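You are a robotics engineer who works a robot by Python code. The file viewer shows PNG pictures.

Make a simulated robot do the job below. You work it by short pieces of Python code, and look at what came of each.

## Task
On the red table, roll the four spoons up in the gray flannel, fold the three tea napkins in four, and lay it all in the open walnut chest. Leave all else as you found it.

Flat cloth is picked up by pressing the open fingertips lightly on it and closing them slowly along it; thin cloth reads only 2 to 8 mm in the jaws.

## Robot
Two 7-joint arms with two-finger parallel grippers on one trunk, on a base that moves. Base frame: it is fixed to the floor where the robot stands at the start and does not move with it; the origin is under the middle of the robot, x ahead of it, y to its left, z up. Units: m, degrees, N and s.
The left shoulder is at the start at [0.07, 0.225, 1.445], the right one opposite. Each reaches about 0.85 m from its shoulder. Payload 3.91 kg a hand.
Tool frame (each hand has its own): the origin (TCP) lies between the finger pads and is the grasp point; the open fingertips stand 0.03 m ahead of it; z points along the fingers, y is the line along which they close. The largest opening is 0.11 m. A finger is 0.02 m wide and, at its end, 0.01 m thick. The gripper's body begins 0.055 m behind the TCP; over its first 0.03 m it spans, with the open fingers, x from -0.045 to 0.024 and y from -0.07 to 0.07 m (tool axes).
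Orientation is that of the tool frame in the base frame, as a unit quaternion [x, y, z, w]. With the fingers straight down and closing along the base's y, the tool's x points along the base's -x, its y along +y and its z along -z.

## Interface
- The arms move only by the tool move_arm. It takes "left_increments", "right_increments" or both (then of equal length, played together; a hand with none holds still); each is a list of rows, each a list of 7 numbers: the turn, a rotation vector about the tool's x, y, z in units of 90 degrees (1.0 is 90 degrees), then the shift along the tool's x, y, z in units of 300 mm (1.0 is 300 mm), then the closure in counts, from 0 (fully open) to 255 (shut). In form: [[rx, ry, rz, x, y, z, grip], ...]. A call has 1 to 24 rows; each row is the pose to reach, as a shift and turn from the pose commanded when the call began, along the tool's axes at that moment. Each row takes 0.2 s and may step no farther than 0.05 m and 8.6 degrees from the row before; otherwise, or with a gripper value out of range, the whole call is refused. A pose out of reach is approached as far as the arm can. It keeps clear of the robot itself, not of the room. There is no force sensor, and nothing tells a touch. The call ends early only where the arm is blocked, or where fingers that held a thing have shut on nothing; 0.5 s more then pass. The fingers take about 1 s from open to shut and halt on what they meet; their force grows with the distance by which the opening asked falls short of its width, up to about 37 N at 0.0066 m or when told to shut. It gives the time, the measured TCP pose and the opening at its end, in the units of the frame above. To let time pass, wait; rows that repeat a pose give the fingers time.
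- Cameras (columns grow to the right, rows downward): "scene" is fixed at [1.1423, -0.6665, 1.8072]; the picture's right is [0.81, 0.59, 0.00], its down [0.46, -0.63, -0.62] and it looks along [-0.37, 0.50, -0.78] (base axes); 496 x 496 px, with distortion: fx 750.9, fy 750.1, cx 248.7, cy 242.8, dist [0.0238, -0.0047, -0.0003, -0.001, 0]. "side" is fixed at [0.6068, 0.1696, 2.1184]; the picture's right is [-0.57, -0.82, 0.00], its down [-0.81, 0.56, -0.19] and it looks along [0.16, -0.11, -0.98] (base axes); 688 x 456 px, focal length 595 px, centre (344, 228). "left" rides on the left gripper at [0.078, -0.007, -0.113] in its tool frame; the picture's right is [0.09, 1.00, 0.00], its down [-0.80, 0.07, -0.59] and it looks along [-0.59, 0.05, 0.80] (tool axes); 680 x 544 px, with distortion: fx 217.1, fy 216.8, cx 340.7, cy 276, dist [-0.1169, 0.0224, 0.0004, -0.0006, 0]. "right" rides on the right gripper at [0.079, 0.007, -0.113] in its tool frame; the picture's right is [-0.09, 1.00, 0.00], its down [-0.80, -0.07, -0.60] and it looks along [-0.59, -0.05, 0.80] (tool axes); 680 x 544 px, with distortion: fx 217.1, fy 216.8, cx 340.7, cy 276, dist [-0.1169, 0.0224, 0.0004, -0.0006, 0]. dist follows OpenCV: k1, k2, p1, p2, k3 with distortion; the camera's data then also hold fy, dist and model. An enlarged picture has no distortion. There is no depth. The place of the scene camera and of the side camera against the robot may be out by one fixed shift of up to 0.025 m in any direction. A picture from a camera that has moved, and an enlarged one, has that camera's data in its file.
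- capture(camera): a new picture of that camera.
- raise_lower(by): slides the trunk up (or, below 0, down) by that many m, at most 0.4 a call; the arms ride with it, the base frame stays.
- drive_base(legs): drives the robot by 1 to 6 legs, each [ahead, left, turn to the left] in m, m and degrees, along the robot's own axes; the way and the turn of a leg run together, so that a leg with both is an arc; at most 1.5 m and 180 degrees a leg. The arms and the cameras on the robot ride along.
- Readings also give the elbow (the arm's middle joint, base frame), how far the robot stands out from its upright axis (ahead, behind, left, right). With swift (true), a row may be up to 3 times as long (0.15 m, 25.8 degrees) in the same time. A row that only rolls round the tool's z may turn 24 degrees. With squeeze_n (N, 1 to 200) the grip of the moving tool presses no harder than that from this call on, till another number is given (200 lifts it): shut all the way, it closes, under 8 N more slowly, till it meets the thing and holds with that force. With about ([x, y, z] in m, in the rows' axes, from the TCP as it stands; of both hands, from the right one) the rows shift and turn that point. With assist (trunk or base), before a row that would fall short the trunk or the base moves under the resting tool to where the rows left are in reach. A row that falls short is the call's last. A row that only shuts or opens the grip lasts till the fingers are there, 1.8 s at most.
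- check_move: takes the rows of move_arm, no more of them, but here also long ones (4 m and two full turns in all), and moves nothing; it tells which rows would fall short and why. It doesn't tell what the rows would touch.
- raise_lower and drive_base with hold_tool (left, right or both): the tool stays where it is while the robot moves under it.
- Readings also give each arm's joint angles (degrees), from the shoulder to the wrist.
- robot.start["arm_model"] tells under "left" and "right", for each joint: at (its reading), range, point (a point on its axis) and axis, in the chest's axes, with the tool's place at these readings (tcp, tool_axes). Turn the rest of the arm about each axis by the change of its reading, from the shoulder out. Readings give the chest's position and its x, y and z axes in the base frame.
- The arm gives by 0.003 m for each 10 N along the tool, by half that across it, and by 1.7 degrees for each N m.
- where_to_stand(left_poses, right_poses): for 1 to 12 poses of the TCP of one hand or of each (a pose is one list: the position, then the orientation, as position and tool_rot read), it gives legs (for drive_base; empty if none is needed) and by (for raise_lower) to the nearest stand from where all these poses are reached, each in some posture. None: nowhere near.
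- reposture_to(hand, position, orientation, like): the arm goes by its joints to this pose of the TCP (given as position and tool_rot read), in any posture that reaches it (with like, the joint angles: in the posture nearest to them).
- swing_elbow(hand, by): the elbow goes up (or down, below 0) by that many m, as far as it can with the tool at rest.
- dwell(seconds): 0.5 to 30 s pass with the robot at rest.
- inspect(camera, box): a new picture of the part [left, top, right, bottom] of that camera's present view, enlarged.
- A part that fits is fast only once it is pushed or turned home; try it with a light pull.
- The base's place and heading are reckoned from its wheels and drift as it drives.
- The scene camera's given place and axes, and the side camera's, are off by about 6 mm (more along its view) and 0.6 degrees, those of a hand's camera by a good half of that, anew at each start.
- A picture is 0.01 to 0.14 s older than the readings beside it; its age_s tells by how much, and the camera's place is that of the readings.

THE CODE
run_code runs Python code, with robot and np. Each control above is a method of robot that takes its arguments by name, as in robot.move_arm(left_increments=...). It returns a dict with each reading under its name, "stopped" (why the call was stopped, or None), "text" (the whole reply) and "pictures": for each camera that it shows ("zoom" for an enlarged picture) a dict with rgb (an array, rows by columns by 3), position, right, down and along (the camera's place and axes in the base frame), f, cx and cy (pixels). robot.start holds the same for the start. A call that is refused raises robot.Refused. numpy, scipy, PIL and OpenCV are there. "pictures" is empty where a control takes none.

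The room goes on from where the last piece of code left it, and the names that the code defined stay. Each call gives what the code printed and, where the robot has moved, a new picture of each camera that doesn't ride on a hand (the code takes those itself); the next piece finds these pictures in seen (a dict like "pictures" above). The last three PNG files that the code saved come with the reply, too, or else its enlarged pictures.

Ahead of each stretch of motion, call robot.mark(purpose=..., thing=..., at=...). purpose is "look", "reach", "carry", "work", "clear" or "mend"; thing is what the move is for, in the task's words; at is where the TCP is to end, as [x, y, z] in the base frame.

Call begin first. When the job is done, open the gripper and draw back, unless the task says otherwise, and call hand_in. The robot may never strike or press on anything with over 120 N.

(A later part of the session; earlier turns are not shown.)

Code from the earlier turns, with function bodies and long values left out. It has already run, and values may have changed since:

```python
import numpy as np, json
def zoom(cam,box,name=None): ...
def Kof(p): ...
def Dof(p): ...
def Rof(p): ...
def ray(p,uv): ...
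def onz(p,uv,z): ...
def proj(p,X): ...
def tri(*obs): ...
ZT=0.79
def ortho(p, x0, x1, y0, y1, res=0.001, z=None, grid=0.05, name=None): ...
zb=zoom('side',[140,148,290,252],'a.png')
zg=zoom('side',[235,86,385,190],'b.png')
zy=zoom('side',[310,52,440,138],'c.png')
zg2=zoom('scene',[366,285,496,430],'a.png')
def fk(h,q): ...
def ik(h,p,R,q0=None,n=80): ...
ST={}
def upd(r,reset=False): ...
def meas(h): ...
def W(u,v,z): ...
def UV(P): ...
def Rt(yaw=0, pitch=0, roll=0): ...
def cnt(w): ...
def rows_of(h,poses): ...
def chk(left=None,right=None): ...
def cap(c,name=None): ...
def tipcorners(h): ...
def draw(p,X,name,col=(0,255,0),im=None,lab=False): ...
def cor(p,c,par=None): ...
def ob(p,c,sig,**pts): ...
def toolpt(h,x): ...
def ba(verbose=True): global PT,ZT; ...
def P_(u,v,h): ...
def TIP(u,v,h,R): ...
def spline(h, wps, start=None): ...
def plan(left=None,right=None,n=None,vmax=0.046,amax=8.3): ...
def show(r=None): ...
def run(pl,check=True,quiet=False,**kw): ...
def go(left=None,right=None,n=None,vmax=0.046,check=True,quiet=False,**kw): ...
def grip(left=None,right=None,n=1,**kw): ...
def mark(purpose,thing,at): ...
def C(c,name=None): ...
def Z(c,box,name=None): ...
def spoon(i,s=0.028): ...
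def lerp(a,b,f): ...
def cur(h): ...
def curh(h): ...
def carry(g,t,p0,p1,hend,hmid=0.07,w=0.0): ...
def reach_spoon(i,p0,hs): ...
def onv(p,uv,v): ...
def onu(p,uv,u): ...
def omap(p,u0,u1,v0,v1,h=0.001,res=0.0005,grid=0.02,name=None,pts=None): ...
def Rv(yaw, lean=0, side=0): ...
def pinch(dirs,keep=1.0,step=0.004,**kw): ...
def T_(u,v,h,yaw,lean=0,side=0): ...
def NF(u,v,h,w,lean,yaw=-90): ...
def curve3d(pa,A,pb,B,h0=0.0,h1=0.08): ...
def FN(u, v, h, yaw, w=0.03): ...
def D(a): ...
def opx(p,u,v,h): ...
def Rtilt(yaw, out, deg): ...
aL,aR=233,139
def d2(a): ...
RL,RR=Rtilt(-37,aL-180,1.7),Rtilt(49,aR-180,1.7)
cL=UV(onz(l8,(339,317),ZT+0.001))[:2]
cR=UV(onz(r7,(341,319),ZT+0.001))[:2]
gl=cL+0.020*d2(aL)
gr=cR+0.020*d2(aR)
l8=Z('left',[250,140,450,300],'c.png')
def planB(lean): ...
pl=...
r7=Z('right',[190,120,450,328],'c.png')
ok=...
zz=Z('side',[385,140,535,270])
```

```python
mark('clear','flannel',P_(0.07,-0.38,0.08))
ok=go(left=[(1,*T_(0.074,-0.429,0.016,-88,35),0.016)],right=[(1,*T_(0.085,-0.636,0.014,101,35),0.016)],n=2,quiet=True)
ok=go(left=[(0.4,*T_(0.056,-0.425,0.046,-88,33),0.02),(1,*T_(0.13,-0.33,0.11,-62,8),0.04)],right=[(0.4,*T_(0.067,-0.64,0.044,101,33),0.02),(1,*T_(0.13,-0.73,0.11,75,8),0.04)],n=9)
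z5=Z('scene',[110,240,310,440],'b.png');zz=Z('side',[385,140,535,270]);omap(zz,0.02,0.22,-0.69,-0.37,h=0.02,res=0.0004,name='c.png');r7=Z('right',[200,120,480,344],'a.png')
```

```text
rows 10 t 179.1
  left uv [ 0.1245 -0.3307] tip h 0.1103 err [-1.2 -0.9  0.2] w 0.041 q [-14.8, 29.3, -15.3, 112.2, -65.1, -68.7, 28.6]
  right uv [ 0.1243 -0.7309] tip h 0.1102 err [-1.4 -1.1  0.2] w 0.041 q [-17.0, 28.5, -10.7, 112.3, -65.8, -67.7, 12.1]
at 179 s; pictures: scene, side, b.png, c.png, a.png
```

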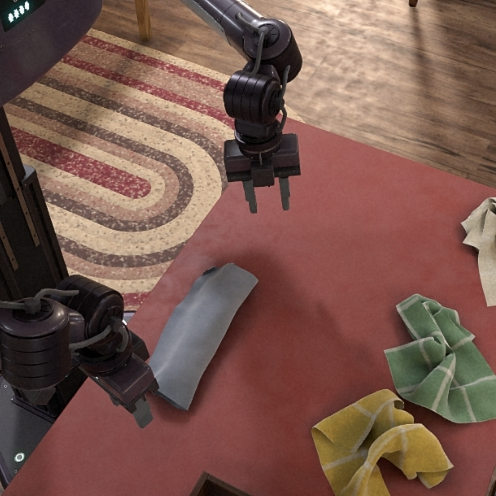

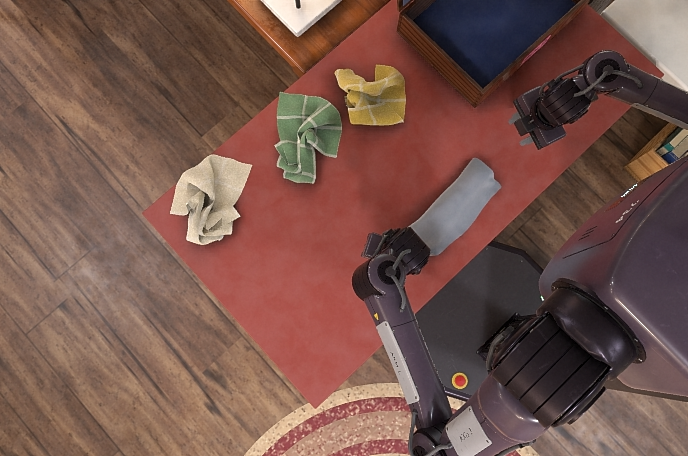

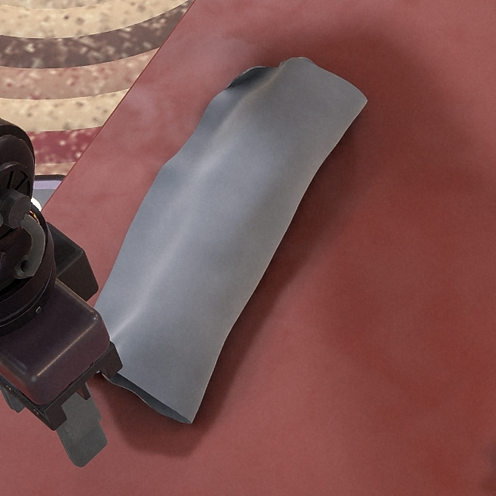

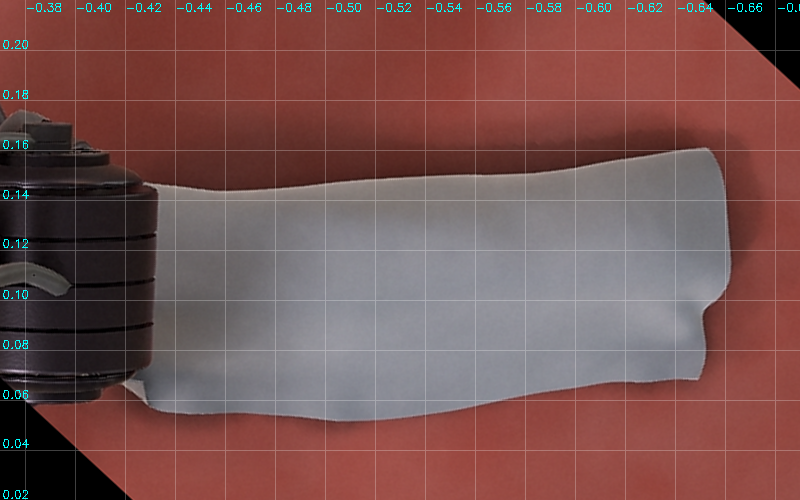

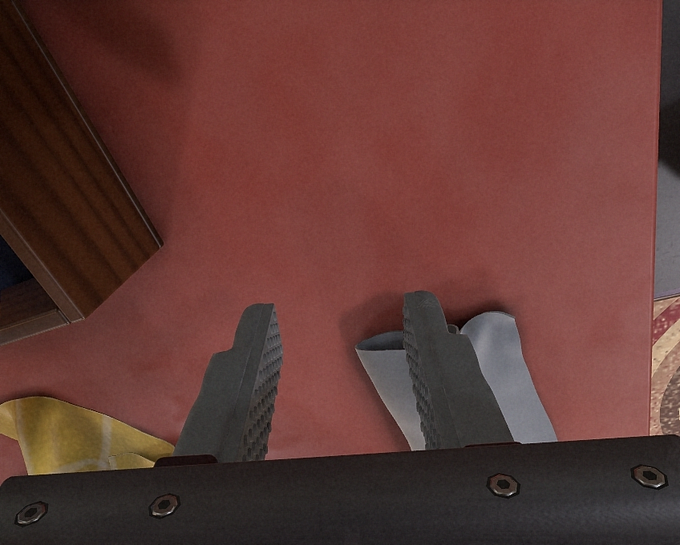

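```python
r7=C('right','a.png');l7=C('left','b.png');zy3=Z('scene',[305,375,465,496],'c.png')
```

```text
at 179 s; pictures: a.png, b.png, c.png
```

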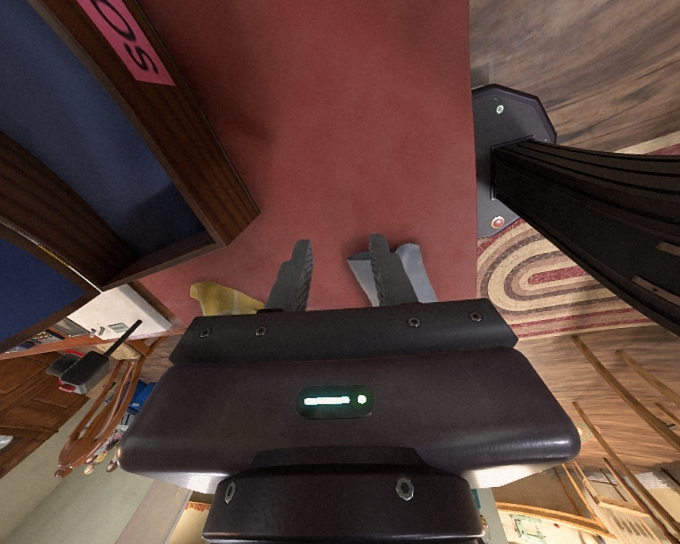

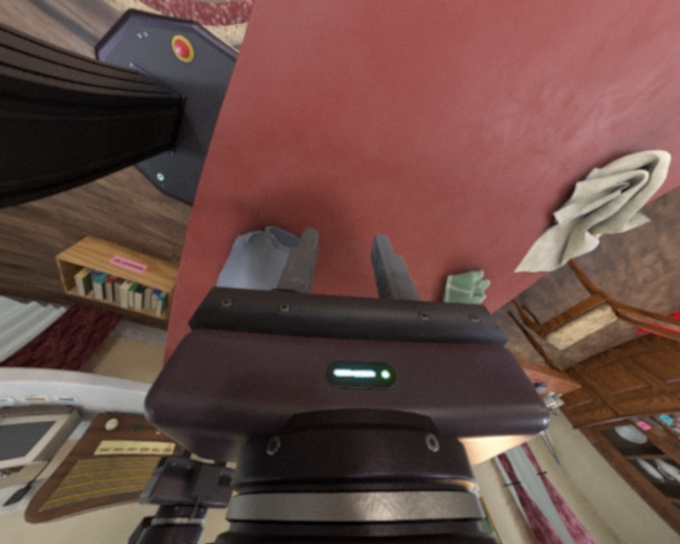

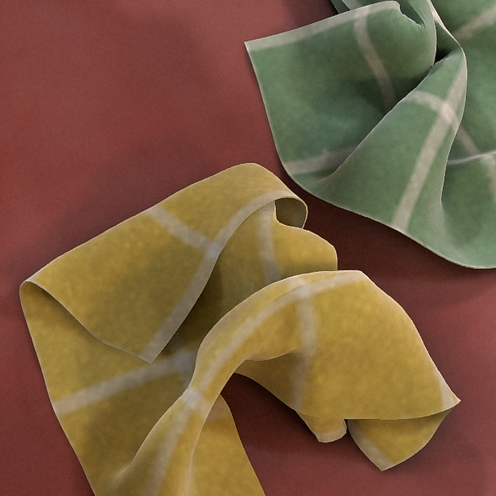

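```python
print('column',UV(tri((r7,(494,149)),(l7,(174,147)))[0]),UV(tri((r7,(494,196)),(l7,(184,97)))[0]))
zyc,zgc,zbc=cor(zy,'side'),cor(zg,'side'),cor(zb,'side');zg2c=cor(zg2,'scene')
def tr(nm,*o):
    X,e=tri(*o);r=UV(X);r[2]-=ZT;print(nm,r,e);return r
Y2=tr('Y2',(zyc,(398,265)),(zy3,(151,362)))
tr('Y fold corner',(zyc,(495,372)),(zy3,(21,285)))
tr('Y stripe x',(zyc,(310,290)),(zy3,(213,252)))
tr('Y loop',(zyc,(200,295)),(zy3,(298,198)))
tr('Y far tip',(zyc,(131,106)),(zy3,(460,402)))
print('Y1',UV(onz(zyc,(348,67),ZT+0.002)),UV(onz(r7,(190,290),ZT+0.002)))
print('G',[UV(onz(zgc,q,ZT+0.002))[:2] for q in[(461,315),(211,25),(188,261)]])
print('B',[UV(onz(zbc,q,ZT+0.002))[:2] for q in[(507,73),(455,298),(147,287)]])
omap(Z('side',[150,50,430,270]),0.30,0.62,-0.70,0.0,h=0.01,res=0.0006,grid=0.05,name='a.png');
```

```text
column [-0.257  -0.5948  0.2433] [-0.2536 -0.4384  0.2542]
Y2 [ 0.402  -0.6023  0.0026] [0.0006, 0.0006]
Y fold corner [ 0.3348 -0.5977  0.0074] [0.0002, 0.0002]
Y stripe x [ 0.41   -0.555   0.0362] [0.0005, 0.0005]
Y loop [ 0.4366 -0.5159  0.0455] [0.002, 0.002]
Y far tip [ 0.533  -0.5618  0.0174] [0.0003, 0.0003]
Y1 [ 0.4861 -0.6518  0.8019] [ 0.4769 -0.666   0.8019]
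G [array([ 0.3782, -0.4246]), array([ 0.5906, -0.4361]), array([ 0.4988, -0.3382])]
B [array([ 0.499 , -0.2695]), array([ 0.4257, -0.1696]), array([ 0.5387, -0.056 ])]
at 179 s; pictures: a.png
```

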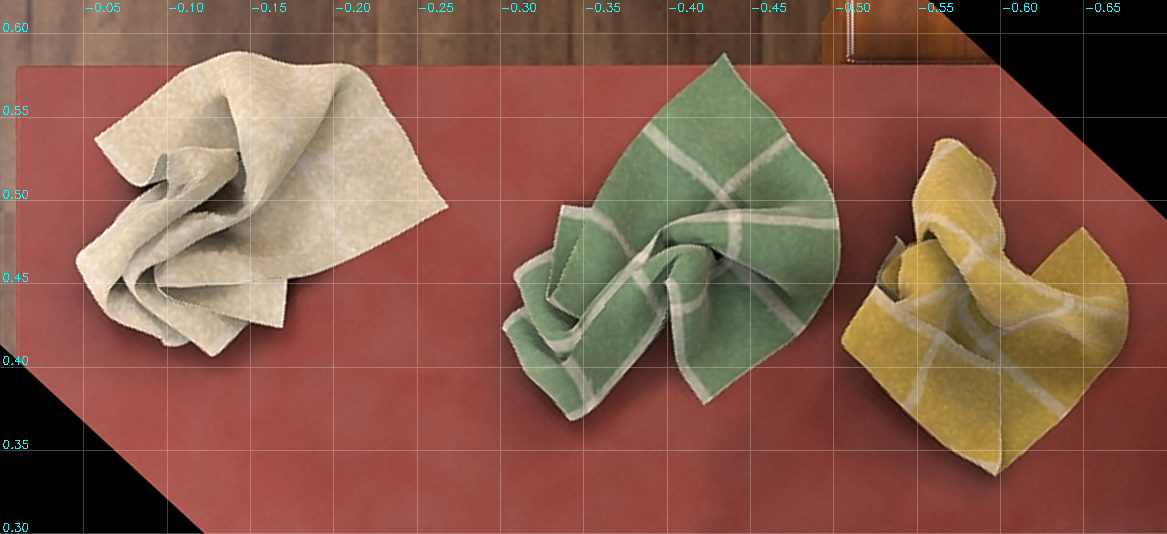

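```python
mark('reach','yellow tea napkin',P_(0.40,-0.585,0.005))
r=robot.drive_base(legs=[[0.09,0,0]]);upd(r,True);print(r['stopped'],ST['robot x, y, heading'])
r=robot.raise_lower(by=-0.11,hold_tool='both');upd(r,True);print(r['stopped'],r['text'][-420:]);show()
r7=Z('right',[120,100,440,356],'a.png');l7=Z('left',[330,130,680,410],'b.png')
```

```text
None [0.4947, -0.2342, 8.2]
None ght_joint angles: [-16.0, 22.7, -5.1, 114.1, -80.2, -71.4, 19.2]
right_elbow: [0.557, -0.569, 1.149]
right hand out of reach, approached as far as the arm can: row 1
trunk travel left (down, up): [-0.916, 0.024]
robot x, y, heading: [0.4945, -0.2342, 8.2]
stands out: [0.37, 0.26, 0.41, 0.41]
chest position: [0.4984, -0.2344, 1.421]
chest axes: [[0.9896, 0.1439, -0.0019], [-0.1439, 0.9896, 0.0], [0.0019, 0.0002, 1.0]]
  left uv [ 0.2161 -0.332 ] tip h 0.1105 err [0. 0. 0.] w 0.041 q [-14.6, 22.8, -8.9, 114.0, -79.4, -72.8, 34.9]
  right uv [ 0.2155 -0.7317] tip h 0.1103 err [0. 0. 0.] w 0.041 q [-16.0, 22.7, -5.1, 114.1, -80.2, -71.4, 19.2]
at 182 s; pictures: scene, side, a.png, b.png
```

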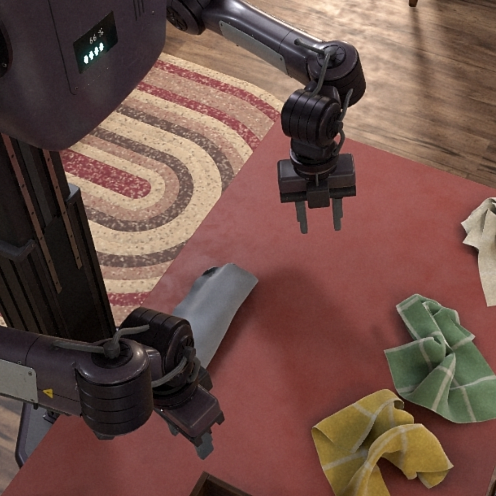

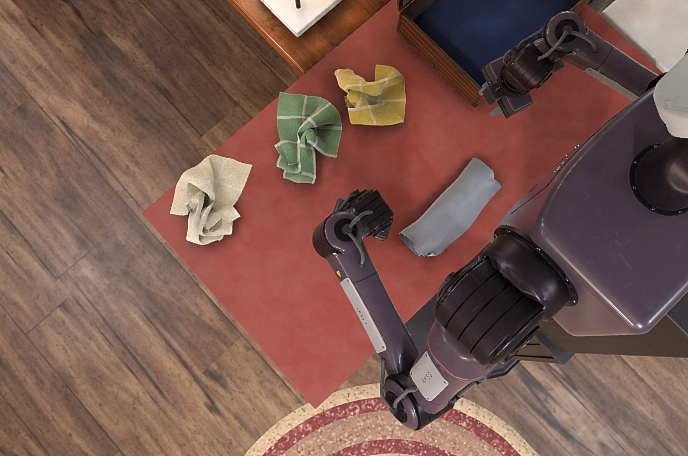

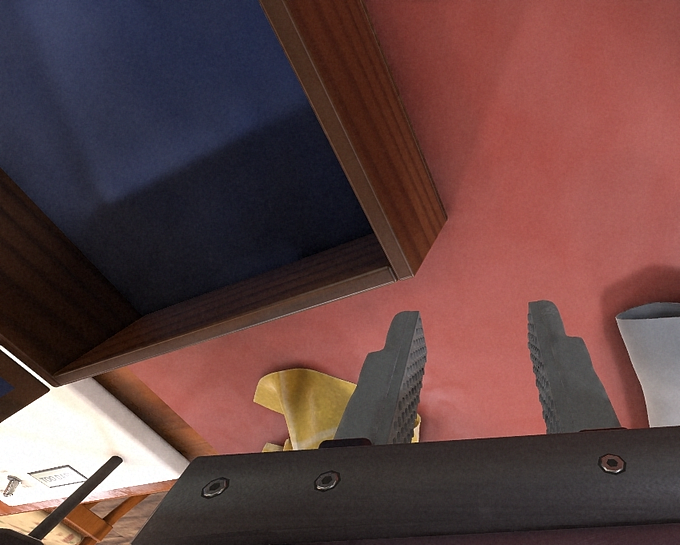

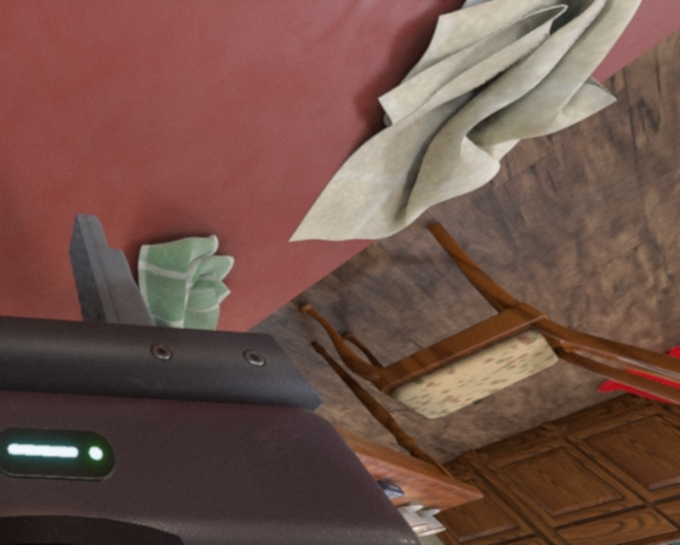

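```python
print('CB',UV(onz(r7,(448,218),ZT)),UV(PT['CB']))
print('CR',UV(onz(r7,(414,278),PT['CR'][2])),UV(PT['CR']))
print('B1',UV(onz(l7,(289,241),ZT+0.0015)),UV(PT['B1']))
print('Y1',UV(onz(r7,(253,402),ZT+0.002)))
za=Z('scene',[280,165,363,248]);draw(za,tipcorners('left'),'a.png',lab=True)
zb_=Z('scene',[160,395,243,478]);draw(zb_,tipcorners('right'),'b.png',lab=True)
zc=Z('side',[455,55,570,131]);draw(zc,tipcorners('right'),'c.png',lab=True);
```

```text
CB [ 0.2469 -0.7504  0.7999] [ 0.2471 -0.7508  0.7998]
CR [ 0.2477 -0.7492  0.8834] [ 0.2459 -0.7486  0.8834]
B1 [ 0.4963 -0.271   0.8014] [ 0.4986 -0.2696  0.8013]
Y1 [ 0.4905 -0.6529  0.8019]
at 182 s; pictures: a.png, b.png, c.png
```

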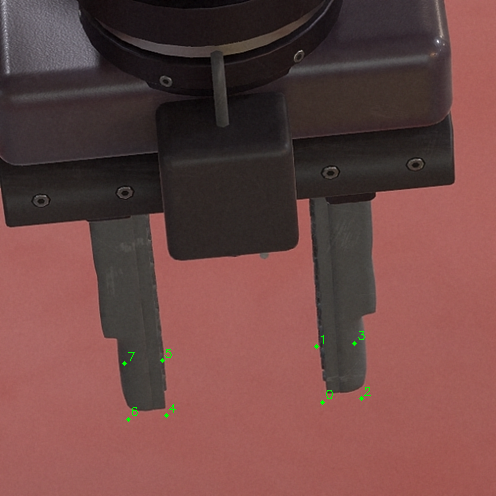

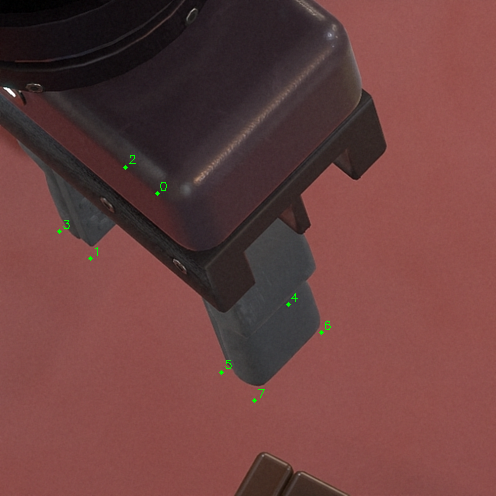

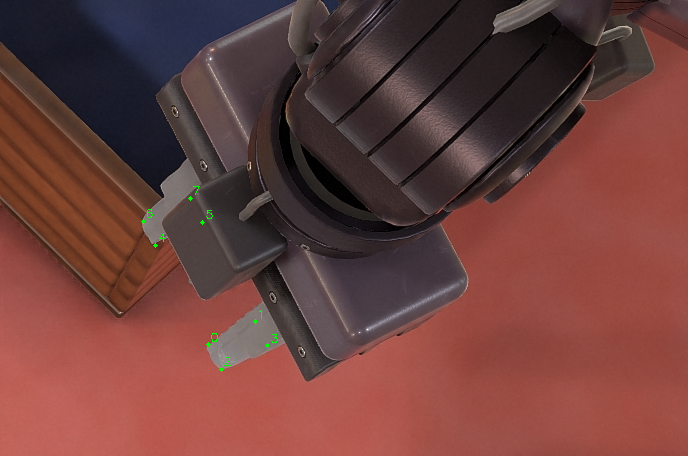

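```python
mark('reach','yellow tea napkin',P_(0.402,-0.585,0.005))
ok=go(left=[(0.55,*T_(0.33,-0.47,0.135,-85,3),0.036),(1,*T_(0.400,-0.580,0.135,-100,0),0.032)],right=[(0.5,*T_(0.29,-0.79,0.125,70,5),0.045),(1,*T_(0.37,-0.81,0.115,70,0),0.048)],n=9)
if ok:
    r=robot.raise_lower(by=-0.08,hold_tool='right');upd(r,True);print(r['stopped'],r['text'][-380:]);show()
l7=Z('left',[230,120,490,328],'b.png');zy3=Z('scene',[305,375,465,496],'c.png')
```

```text
NOT RUN 0 left hand would fall short: row 7, 8, 9 (row 7: the arm would meet the robot's body; short by 0.01 m and 1.0 degrees; another posture of the arm reaches the last pose; with assist the robot looks for a place from which the rows are in reach)
at 182 s; pictures: scene, side, b.png, c.png
```

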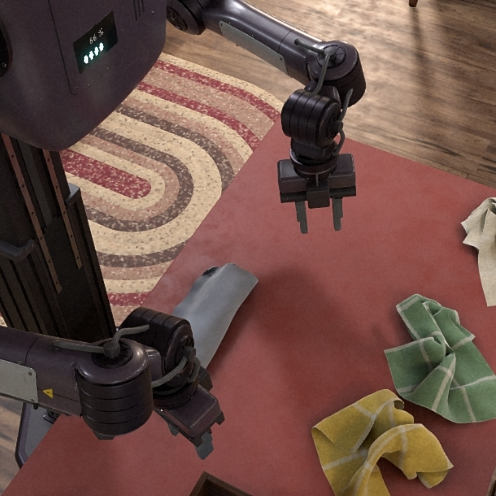

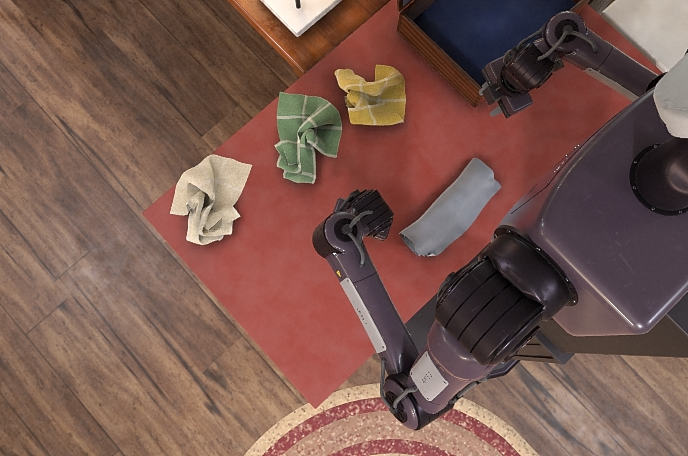

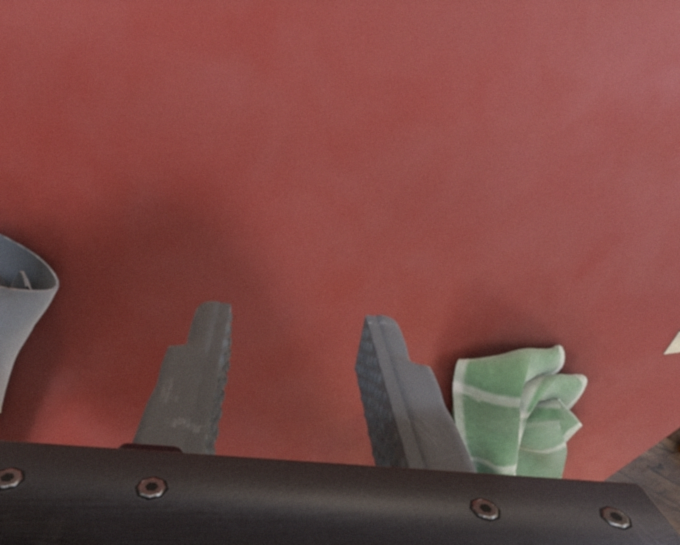

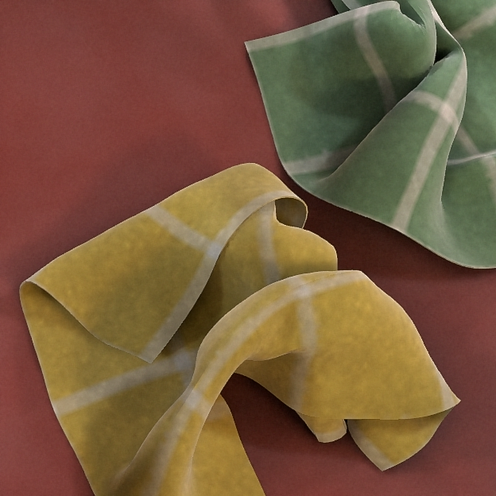

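```python
def ok_(pl):
    n=len(next(iter(pl.values())));
    if n>24: pl={h:[o[int(round(i))] for i in np.linspace(0,n-1,24)] for h,o in pl.items()}
    t=chk(**pl);return 'OK' if 'every row' in t else t[:150]
Rw=[(0.5,*T_(0.29,-0.79,0.125,70,5),0.045),(1,*T_(0.37,-0.81,0.115,70,0),0.048)]
for yaw,lean,side,hh in[(-100,0,0,0.10),(-100,0,-15,0.135),(-80,0,0,0.135),(-100,12,0,0.135),(-100,8,-15,0.135),(-100,0,0,0.06)]:
    pl=plan(left=[(0.55,*T_(0.33,-0.47,0.125,-85,3,side/2),0.036),(1,*T_(0.400,-0.580,hh,yaw,lean,side),0.032)],right=Rw,n=9)
    print(yaw,lean,side,hh,ok_(pl))
```

```text
-100 0 0 0.1 OK
-100 0 -15 0.135 left hand would fall short: row 6, 7, 8, 9 (row 6: the arm would meet the robot's body; short by 0.012 m and 2.0 degrees; another posture of the arm r
-80 0 0 0.135 left hand would fall short: row 7, 8, 9 (row 7: the arm would meet the robot's body; short by 0.009 m and 0.0 degrees; another posture of the arm reac
-100 12 0 0.135 OK
-100 8 -15 0.135 left hand would fall short: row 6 (row 6: the arm would meet the robot's body; short by 0.02 m and 3.0 degrees; another posture of the arm reaches the
-100 0 0 0.06 OK
at 182 s; pictures: scene, side
```

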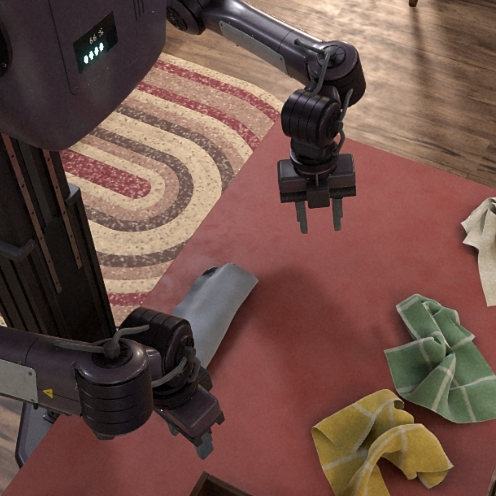

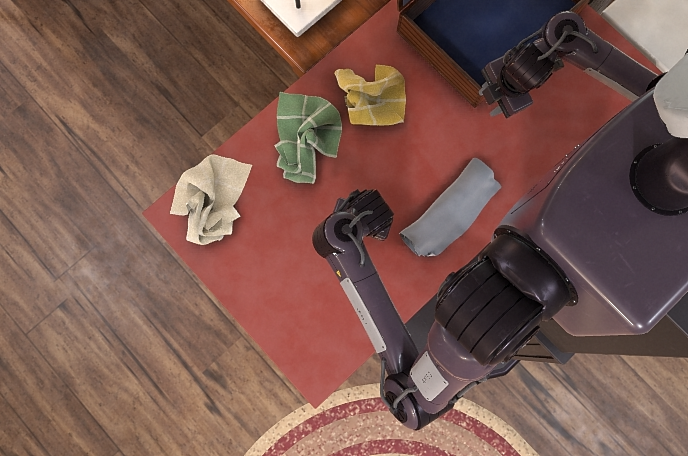

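```python
Rw=[(0.5,*T_(0.29,-0.79,0.125,70,12),0.045),(1,*T_(0.39,-0.81,0.112,70,22),0.048)]
mark('reach','yellow tea napkin',P_(0.402,-0.585,0.005))
ok=go(left=[(0.55,*T_(0.33,-0.47,0.125,-85,10),0.036),(1,*T_(0.400,-0.580,0.135,-100,12),0.032)],right=Rw,n=9)
if ok:
    r=robot.raise_lower(by=-0.075,hold_tool='right');upd(r,True);print(r['stopped'],r['text'][-380:]);show()
l7=Z('left',[230,120,490,328],'b.png');zy3=Z('scene',[305,375,465,496],'c.png')
```

```text
rows 9 t 185.4
  left uv [ 0.3938 -0.5789] tip h 0.1341 err [-0.2  1.1 -0.9] w 0.031 q [30.5, -3.3, -41.4, 67.6, -57.4, -78.5, -2.5]
  right uv [ 0.3781 -0.8092] tip h 0.1117 err [-0.7  0.7 -0.4] w 0.048 q [0.9, 37.1, -13.7, 96.4, -48.7, -52.5, 1.3]
None _gripper_width: 0.048
right_joint angles: [5.3, 34.0, -4.0, 103.8, -75.5, -58.1, 18.6]
right_elbow: [0.664, -0.606, 1.1]
trunk travel left (down, up): [-0.841, 0.099]
robot x, y, heading: [0.4945, -0.2342, 8.2]
stands out: [0.54, 0.26, 0.29, 0.46]
chest position: [0.5007, -0.2362, 1.3461]
chest axes: [[0.9896, 0.1439, -0.0034], [-0.1439, 0.9896, 0.0016], [0.0036, -0.0011, 1.0]]
  left uv [ 0.3936 -0.5794] tip h 0.0595 err [0. 0. 0.] w 0.031 q [30.5, -3.3, -41.3, 67.6, -57.2, -78.5, -2.7]
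  right uv [ 0.3786 -0.8094] tip h 0.1127 err [0. 0. 0.] w 0.048 q [5.3, 34.0, -4.0, 103.8, -75.5, -58.1, 18.6]
at 187 s; pictures: scene, side, b.png, c.png
```

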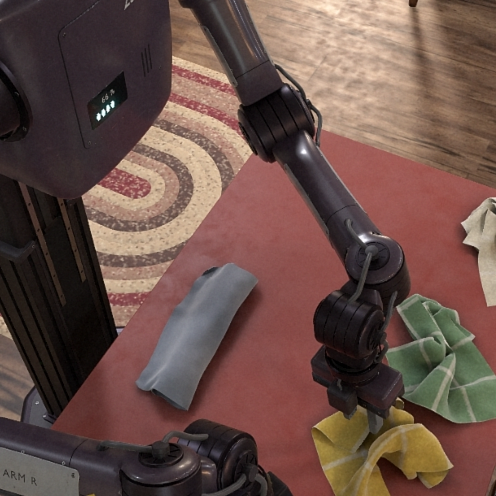

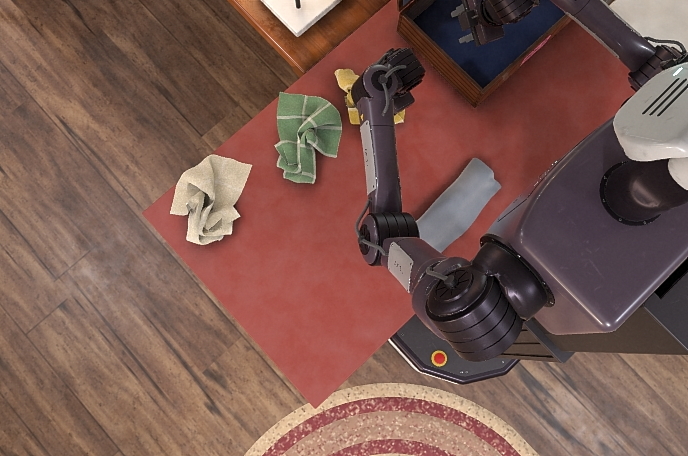

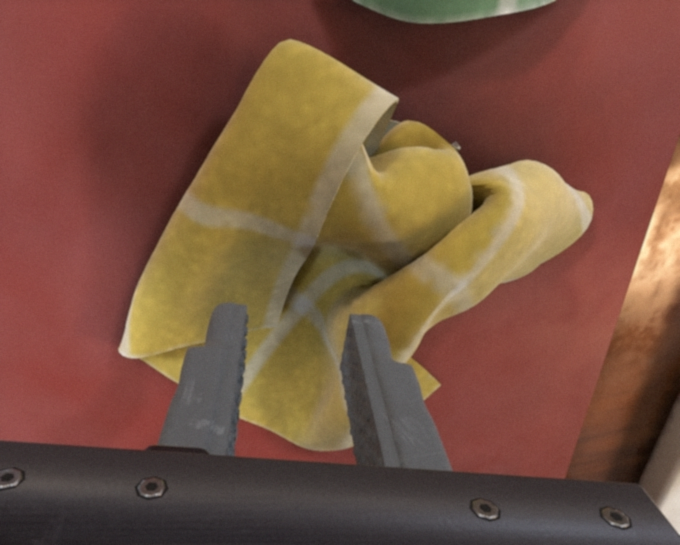

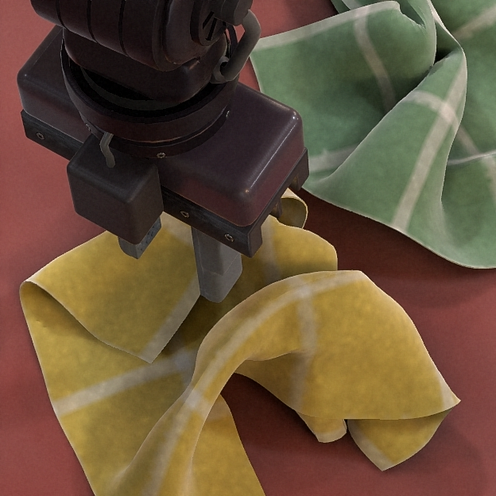

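```python
tr('Y2',(zyc,(398,265)),(zy3,(151,362)),(l7,(273,326)))
print(curve3d(l7,[(284,303),(298,274),(316,243),(338,190)],zy3,[(151,362),(185,308),(222,252),(245,218),(275,200)]))
tr('lower cross',(l7,(305,303)),(zy3,(192,360)),(zyc,(365,257)))
tr('ridge',(l7,(400,290)),(zyc,(340,195)))
```

```text
Y2 [ 0.4019 -0.6024  0.0027] [0.0005, 0.0007, 0.0002]
[[ 0.4058 -0.5876  0.0135  0.2805]
 [ 0.4097 -0.5709  0.0275  0.2178]
 [ 0.4137 -0.5559  0.0415  0.4032]
 [ 0.4187 -0.538   0.0515  0.0216]]
lower cross [ 0.4166 -0.5936  0.003 ] [0.0003, 0.0025, 0.0025]
ridge [ 0.4394 -0.5867  0.0377] [0.0096, 0.0096]
at 187 s; pictures: none, as the robot has not moved
```

```python
g=np.array([0.4025,-0.5835])
ok=go(left=[(0.55,*T_(g[0]+0.001,g[1],0.034,-103,3),0.026),(1,*T_(*g,0.005,-104,0),0.026)],n=5)
l6=Z('left',[250,140,450,300],'a.png')
n_=d2(-14)
if ok: run({'left':[(*T_(*(g-k*n_),0.005+0.0001*i,-104),w) for i,(k,w) in enumerate([(0.001,0.02),(0.003,0.014),(0.006,0.0),(0.008,0.0),(0.008,0.0)])]})
l7=Z('left',[250,140,450,300],'b.png');zy3=Z('scene',[305,375,465,496],'c.png')
```

```text
rows 5 t 188.6
  left uv [ 0.4031 -0.5839] tip h 0.0041 err [ 0.7 -0.3 -0.9] w 0.026 q [39.0, -10.6, -38.4, 40.5, -53.3, -69.7, -15.3]
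  right uv [ 0.379  -0.8091] tip h 0.1122 err [ 0.3  0.3 -0.5] w 0.048 q [5.3, 34.0, -4.1, 103.8, -75.5, -58.1, 18.6]
rows 5 t 189.8
  left uv [ 0.3952 -0.5817] tip h 0.0047 err [ 0.4 -0.  -0.7] w 0.0 q [37.3, -9.8, -38.0, 43.3, -55.1, -71.1, -13.6]
  right uv [ 0.3789 -0.8091] tip h 0.1123 err [ 0.2  0.3 -0.4] w 0.048 q [5.3, 34.0, -4.1, 103.7, -75.5, -58.1, 18.6]
at 190 s; pictures: scene, side, a.png, b.png, c.png
```

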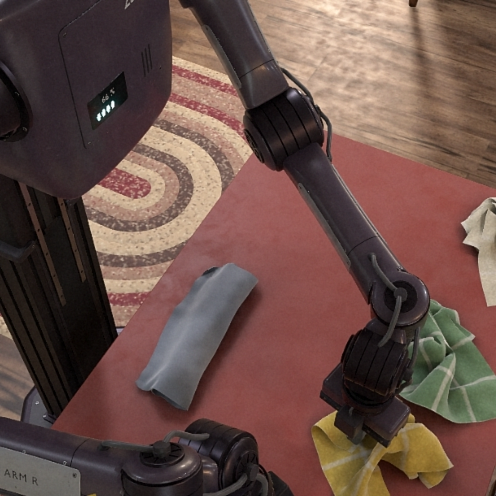

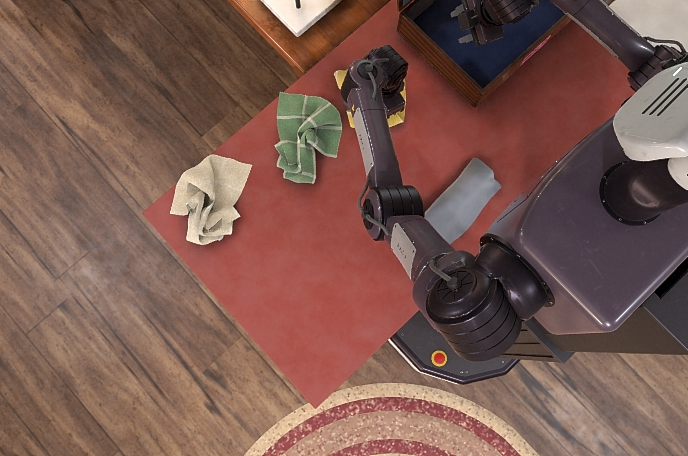

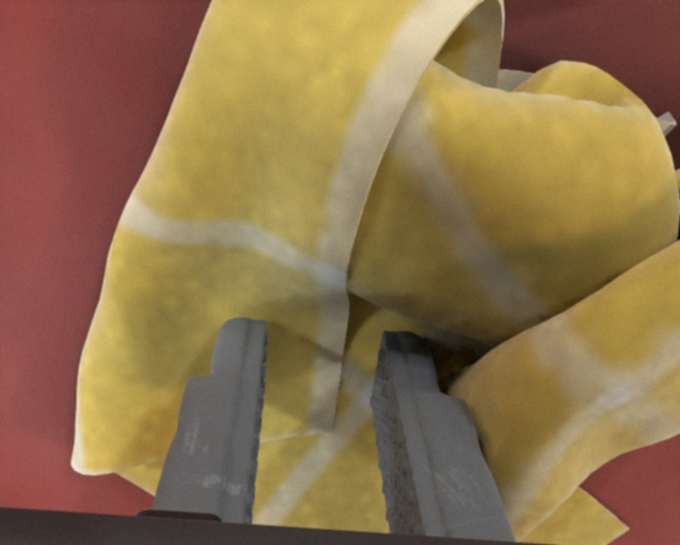

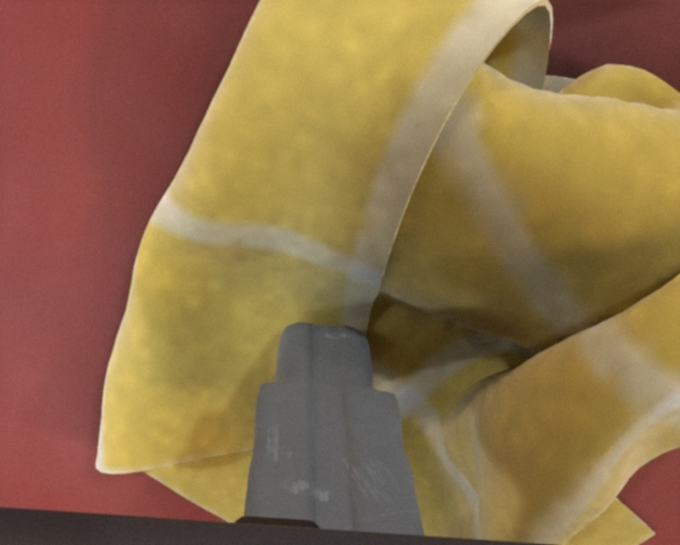

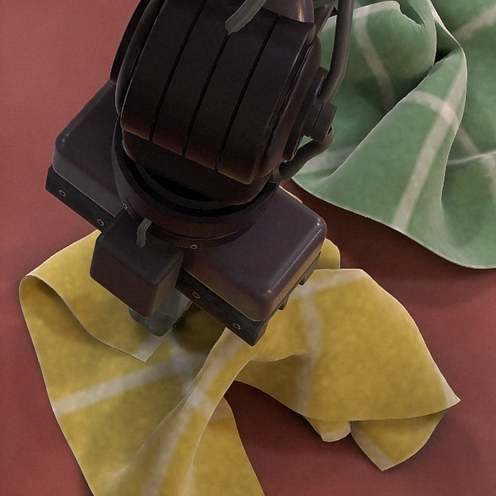

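```python
cY=np.array([0.487,-0.652]);aY=171;RY=Rtilt(81,aY-180,1.7);gy=cY+0.018*d2(aY)
mark('reach','yellow tea napkin',P_(*gy,0))
ok=go(left=[(0.25,*T_(0.393,-0.578,0.045,-103,4),0.01),(0.6,*T_(0.34,-0.48,0.075,-90,12),0.035),(1,*T_(0.27,-0.38,0.08,-70,18),0.048)],
      right=[(0.35,*T_(0.40,-0.79,0.115,72,20),0.048),(0.72,*T_(0.455,-0.675,0.105,79,10),0.048),(1,TIP(*gy,0.05,RY),RY,0.048)],n=11)
r7=Z('right',[190,120,450,328],'b.png');zy3=Z('scene',[305,375,465,496],'c.png')
```

```text
rows 11 t 193.2
  left uv [ 0.2608 -0.3793] tip h 0.0795 err [-0.   0.7 -0.5] w 0.047 q [-11.8, 22.7, -17.1, 119.9, -59.1, -78.3, 15.2]
  right uv [ 0.4697 -0.6494] tip h 0.0494 err [-0.4 -0.1 -0.6] w 0.048 q [57.6, 10.8, -58.4, 39.2, -78.7, -36.9, 24.9]
at 193 s; pictures: scene, side, b.png, c.png
```

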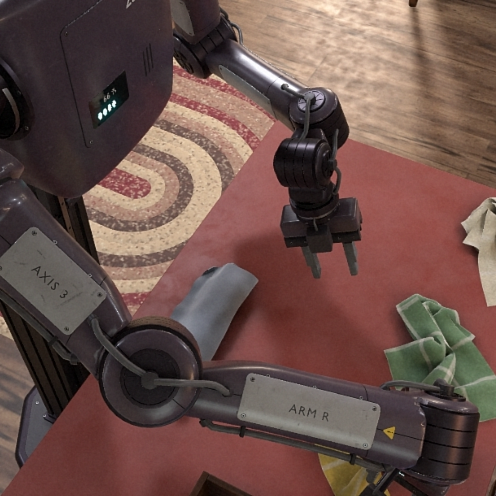

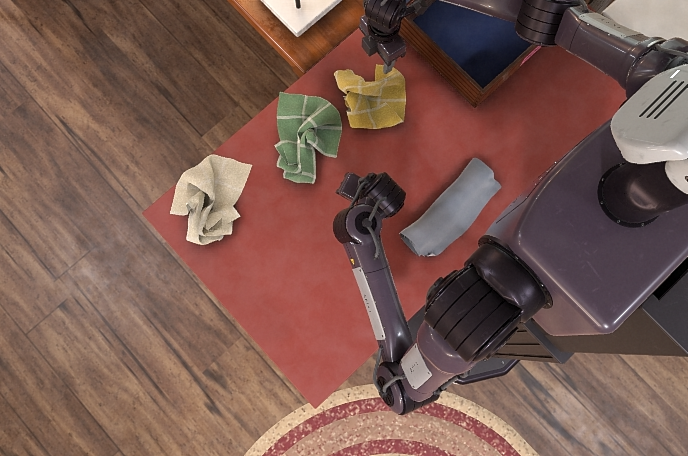

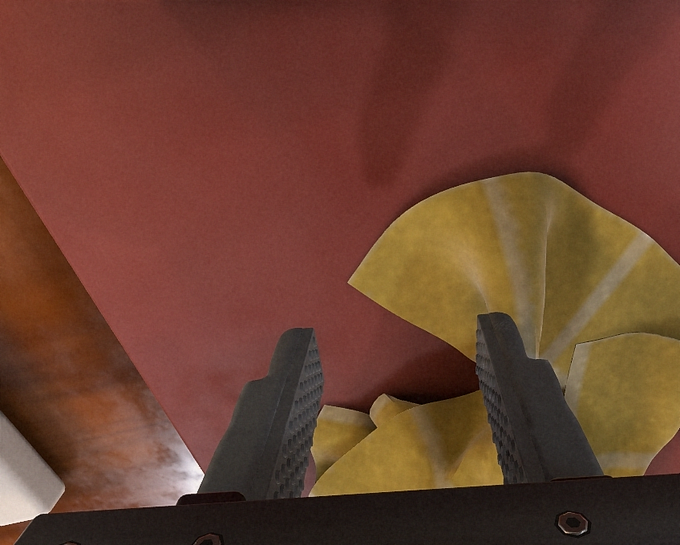

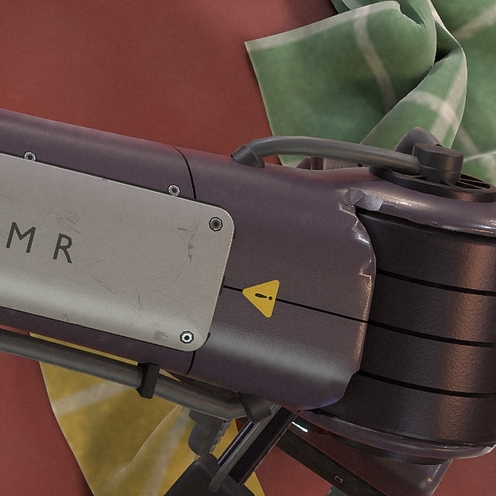

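```python
cY=UV(onz(r7,(348,284),ZT+0.001))[:2];e1=UV(onz(r7,(392,222),ZT+0.006))[:2]-cY;e2=UV(onz(r7,(420,328),ZT+0.004))[:2]-cY
print(cY,np.degrees(np.arctan2(e1[1],e1[0])),np.degrees(np.arctan2(e2[1],e2[0])))
aY=174;RY=Rtilt(84,aY-180,1.7);gy=cY+0.015*d2(aY)
ok=go(right=[(0.6,TIP(*(gy-0.003*d2(aY)),0.016,RY),RY,0.040),(1,TIP(*gy,-0.0005,RY),RY,0.040)],n=5)
r6=Z('right',[230,140,430,300],'a.png')
if ok: pinch({'right':D(aY)},keep=0.85)
r7=Z('right',[230,140,430,300],'b.png')
```

```text
[ 0.4861 -0.655 ] -138.7113973510506 133.9133779015399
rows 5 t 194.5
  left uv [ 0.2604 -0.379 ] tip h 0.0796 err [-0.4  0.9 -0.4] w 0.047 q [-11.8, 22.8, -17.2, 119.9, -59.1, -78.3, 15.2]
  right uv [ 0.4724 -0.653 ] tip h 0.0004 err [0.3 0.6 0.9] w 0.04 q [56.9, 6.1, -61.5, 26.6, -68.5, -33.2, 11.5]
rows 10 t 197.1
  left uv [ 0.2607 -0.3791] tip h 0.0795 err [-0.1  0.9 -0.5] w 0.047 q [-11.8, 22.7, -17.1, 119.8, -59.1, -78.3, 15.2]
  right uv [ 0.4577 -0.6511] tip h 0.0007 err [0.8 0.9 1.2] w 0.0018 q [54.2, 9.8, -61.4, 35.5, -70.7, -35.0, 16.7]
at 197 s; pictures: scene, side, a.png, b.png
```

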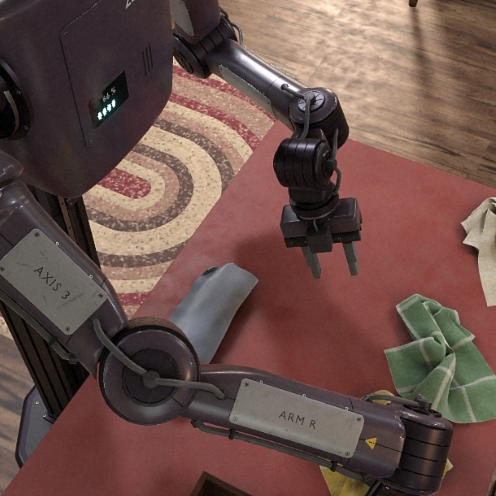

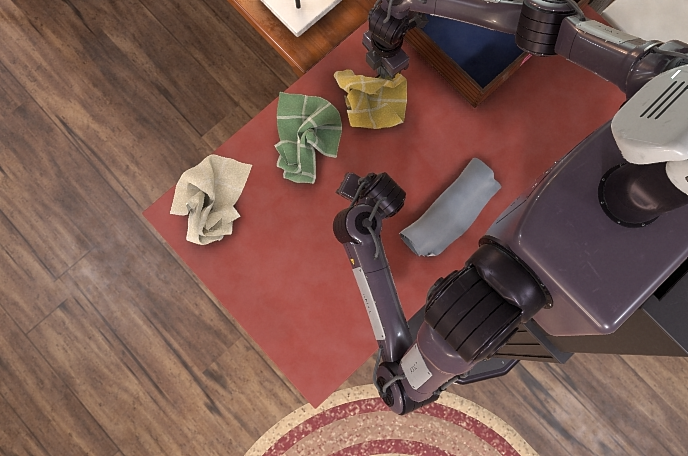

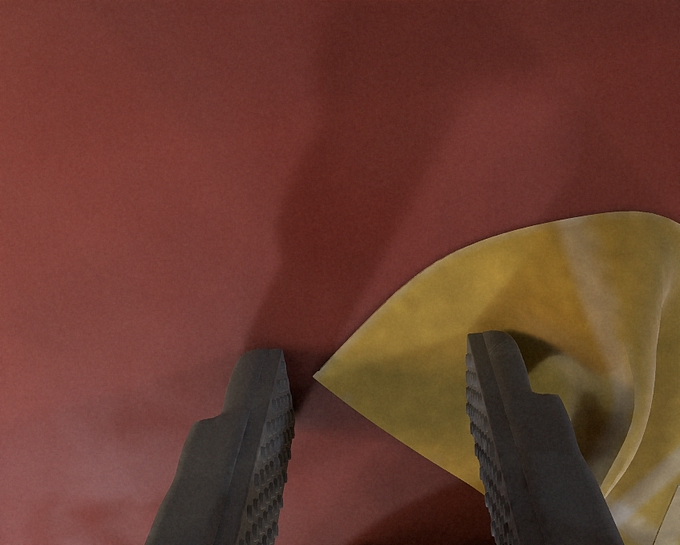

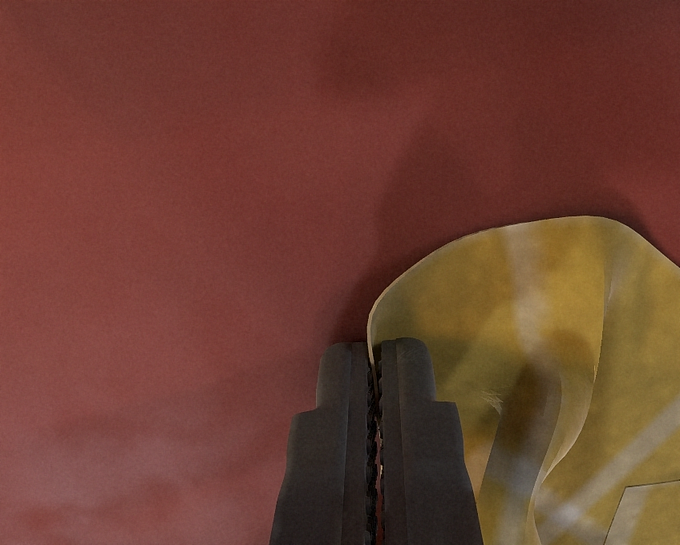

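```python
def first_ok(cands,**kw):
    for i,c in enumerate(cands):
        pl=plan(**c,**kw);t=ok_(pl);print(i,len(next(iter(pl.values()))),t)
        if t=='OK': return pl
c=[]
for u,lean,side in[(0.39,50,0),(0.41,50,0),(0.41,60,0),(0.43,60,10),(0.43,70,15)]:
    c.append(dict(right=[(0.3,*T_(0.452,-0.64,0.10,86,14,0),0),(0.65,*T_(lerp(0.45,u,0.6),-0.62,0.235,88,lean*0.7,side*0.6),0),(1,*T_(u,-0.60,0.335,90,lean,side),0)]))
pl=first_ok(c,n=12)
if pl:
    mark('work','yellow tea napkin',pl['right'][-1][0]);run(pl)
l7=C('left','a.png');r7=C('right','b.png')
```

```text
0 12 OK
rows 12 t 199.9
  left uv [ 0.2608 -0.379 ] tip h 0.0793 err [-0.   1.  -0.7] w 0.047 q [-11.5, 23.1, -17.5, 119.6, -58.9, -78.0, 15.4]
  right uv [ 0.3661 -0.5995] tip h 0.3339 err [-0.9  0.3 -1.1] w 0.0018 q [110.5, 24.5, -108.6, 129.5, -84.0, -40.4, 107.3]
at 201 s; pictures: scene, side, a.png, b.png
```

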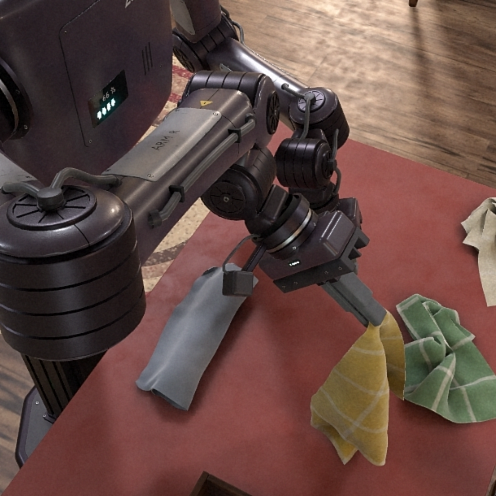

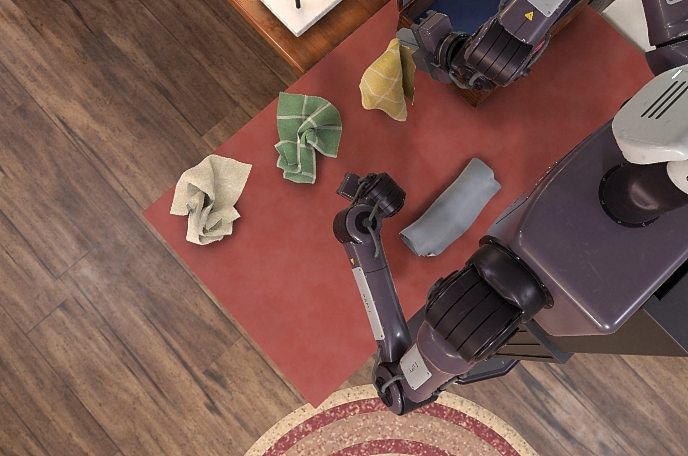

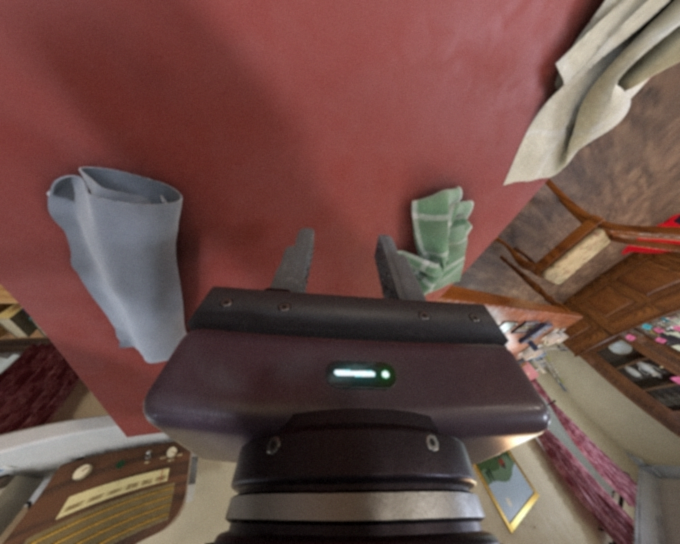

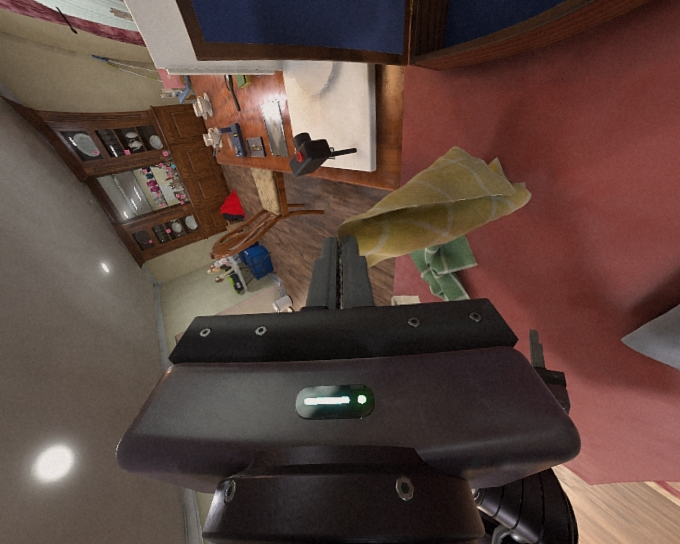

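```python
s1=Z('scene',[275,300,445,475],'a.png');d1=Z('side',[320,25,470,130],'b.png');r1_=Z('right',[330,110,550,286],'c.png')
```

```text
at 204 s; pictures: a.png, b.png, c.png
```

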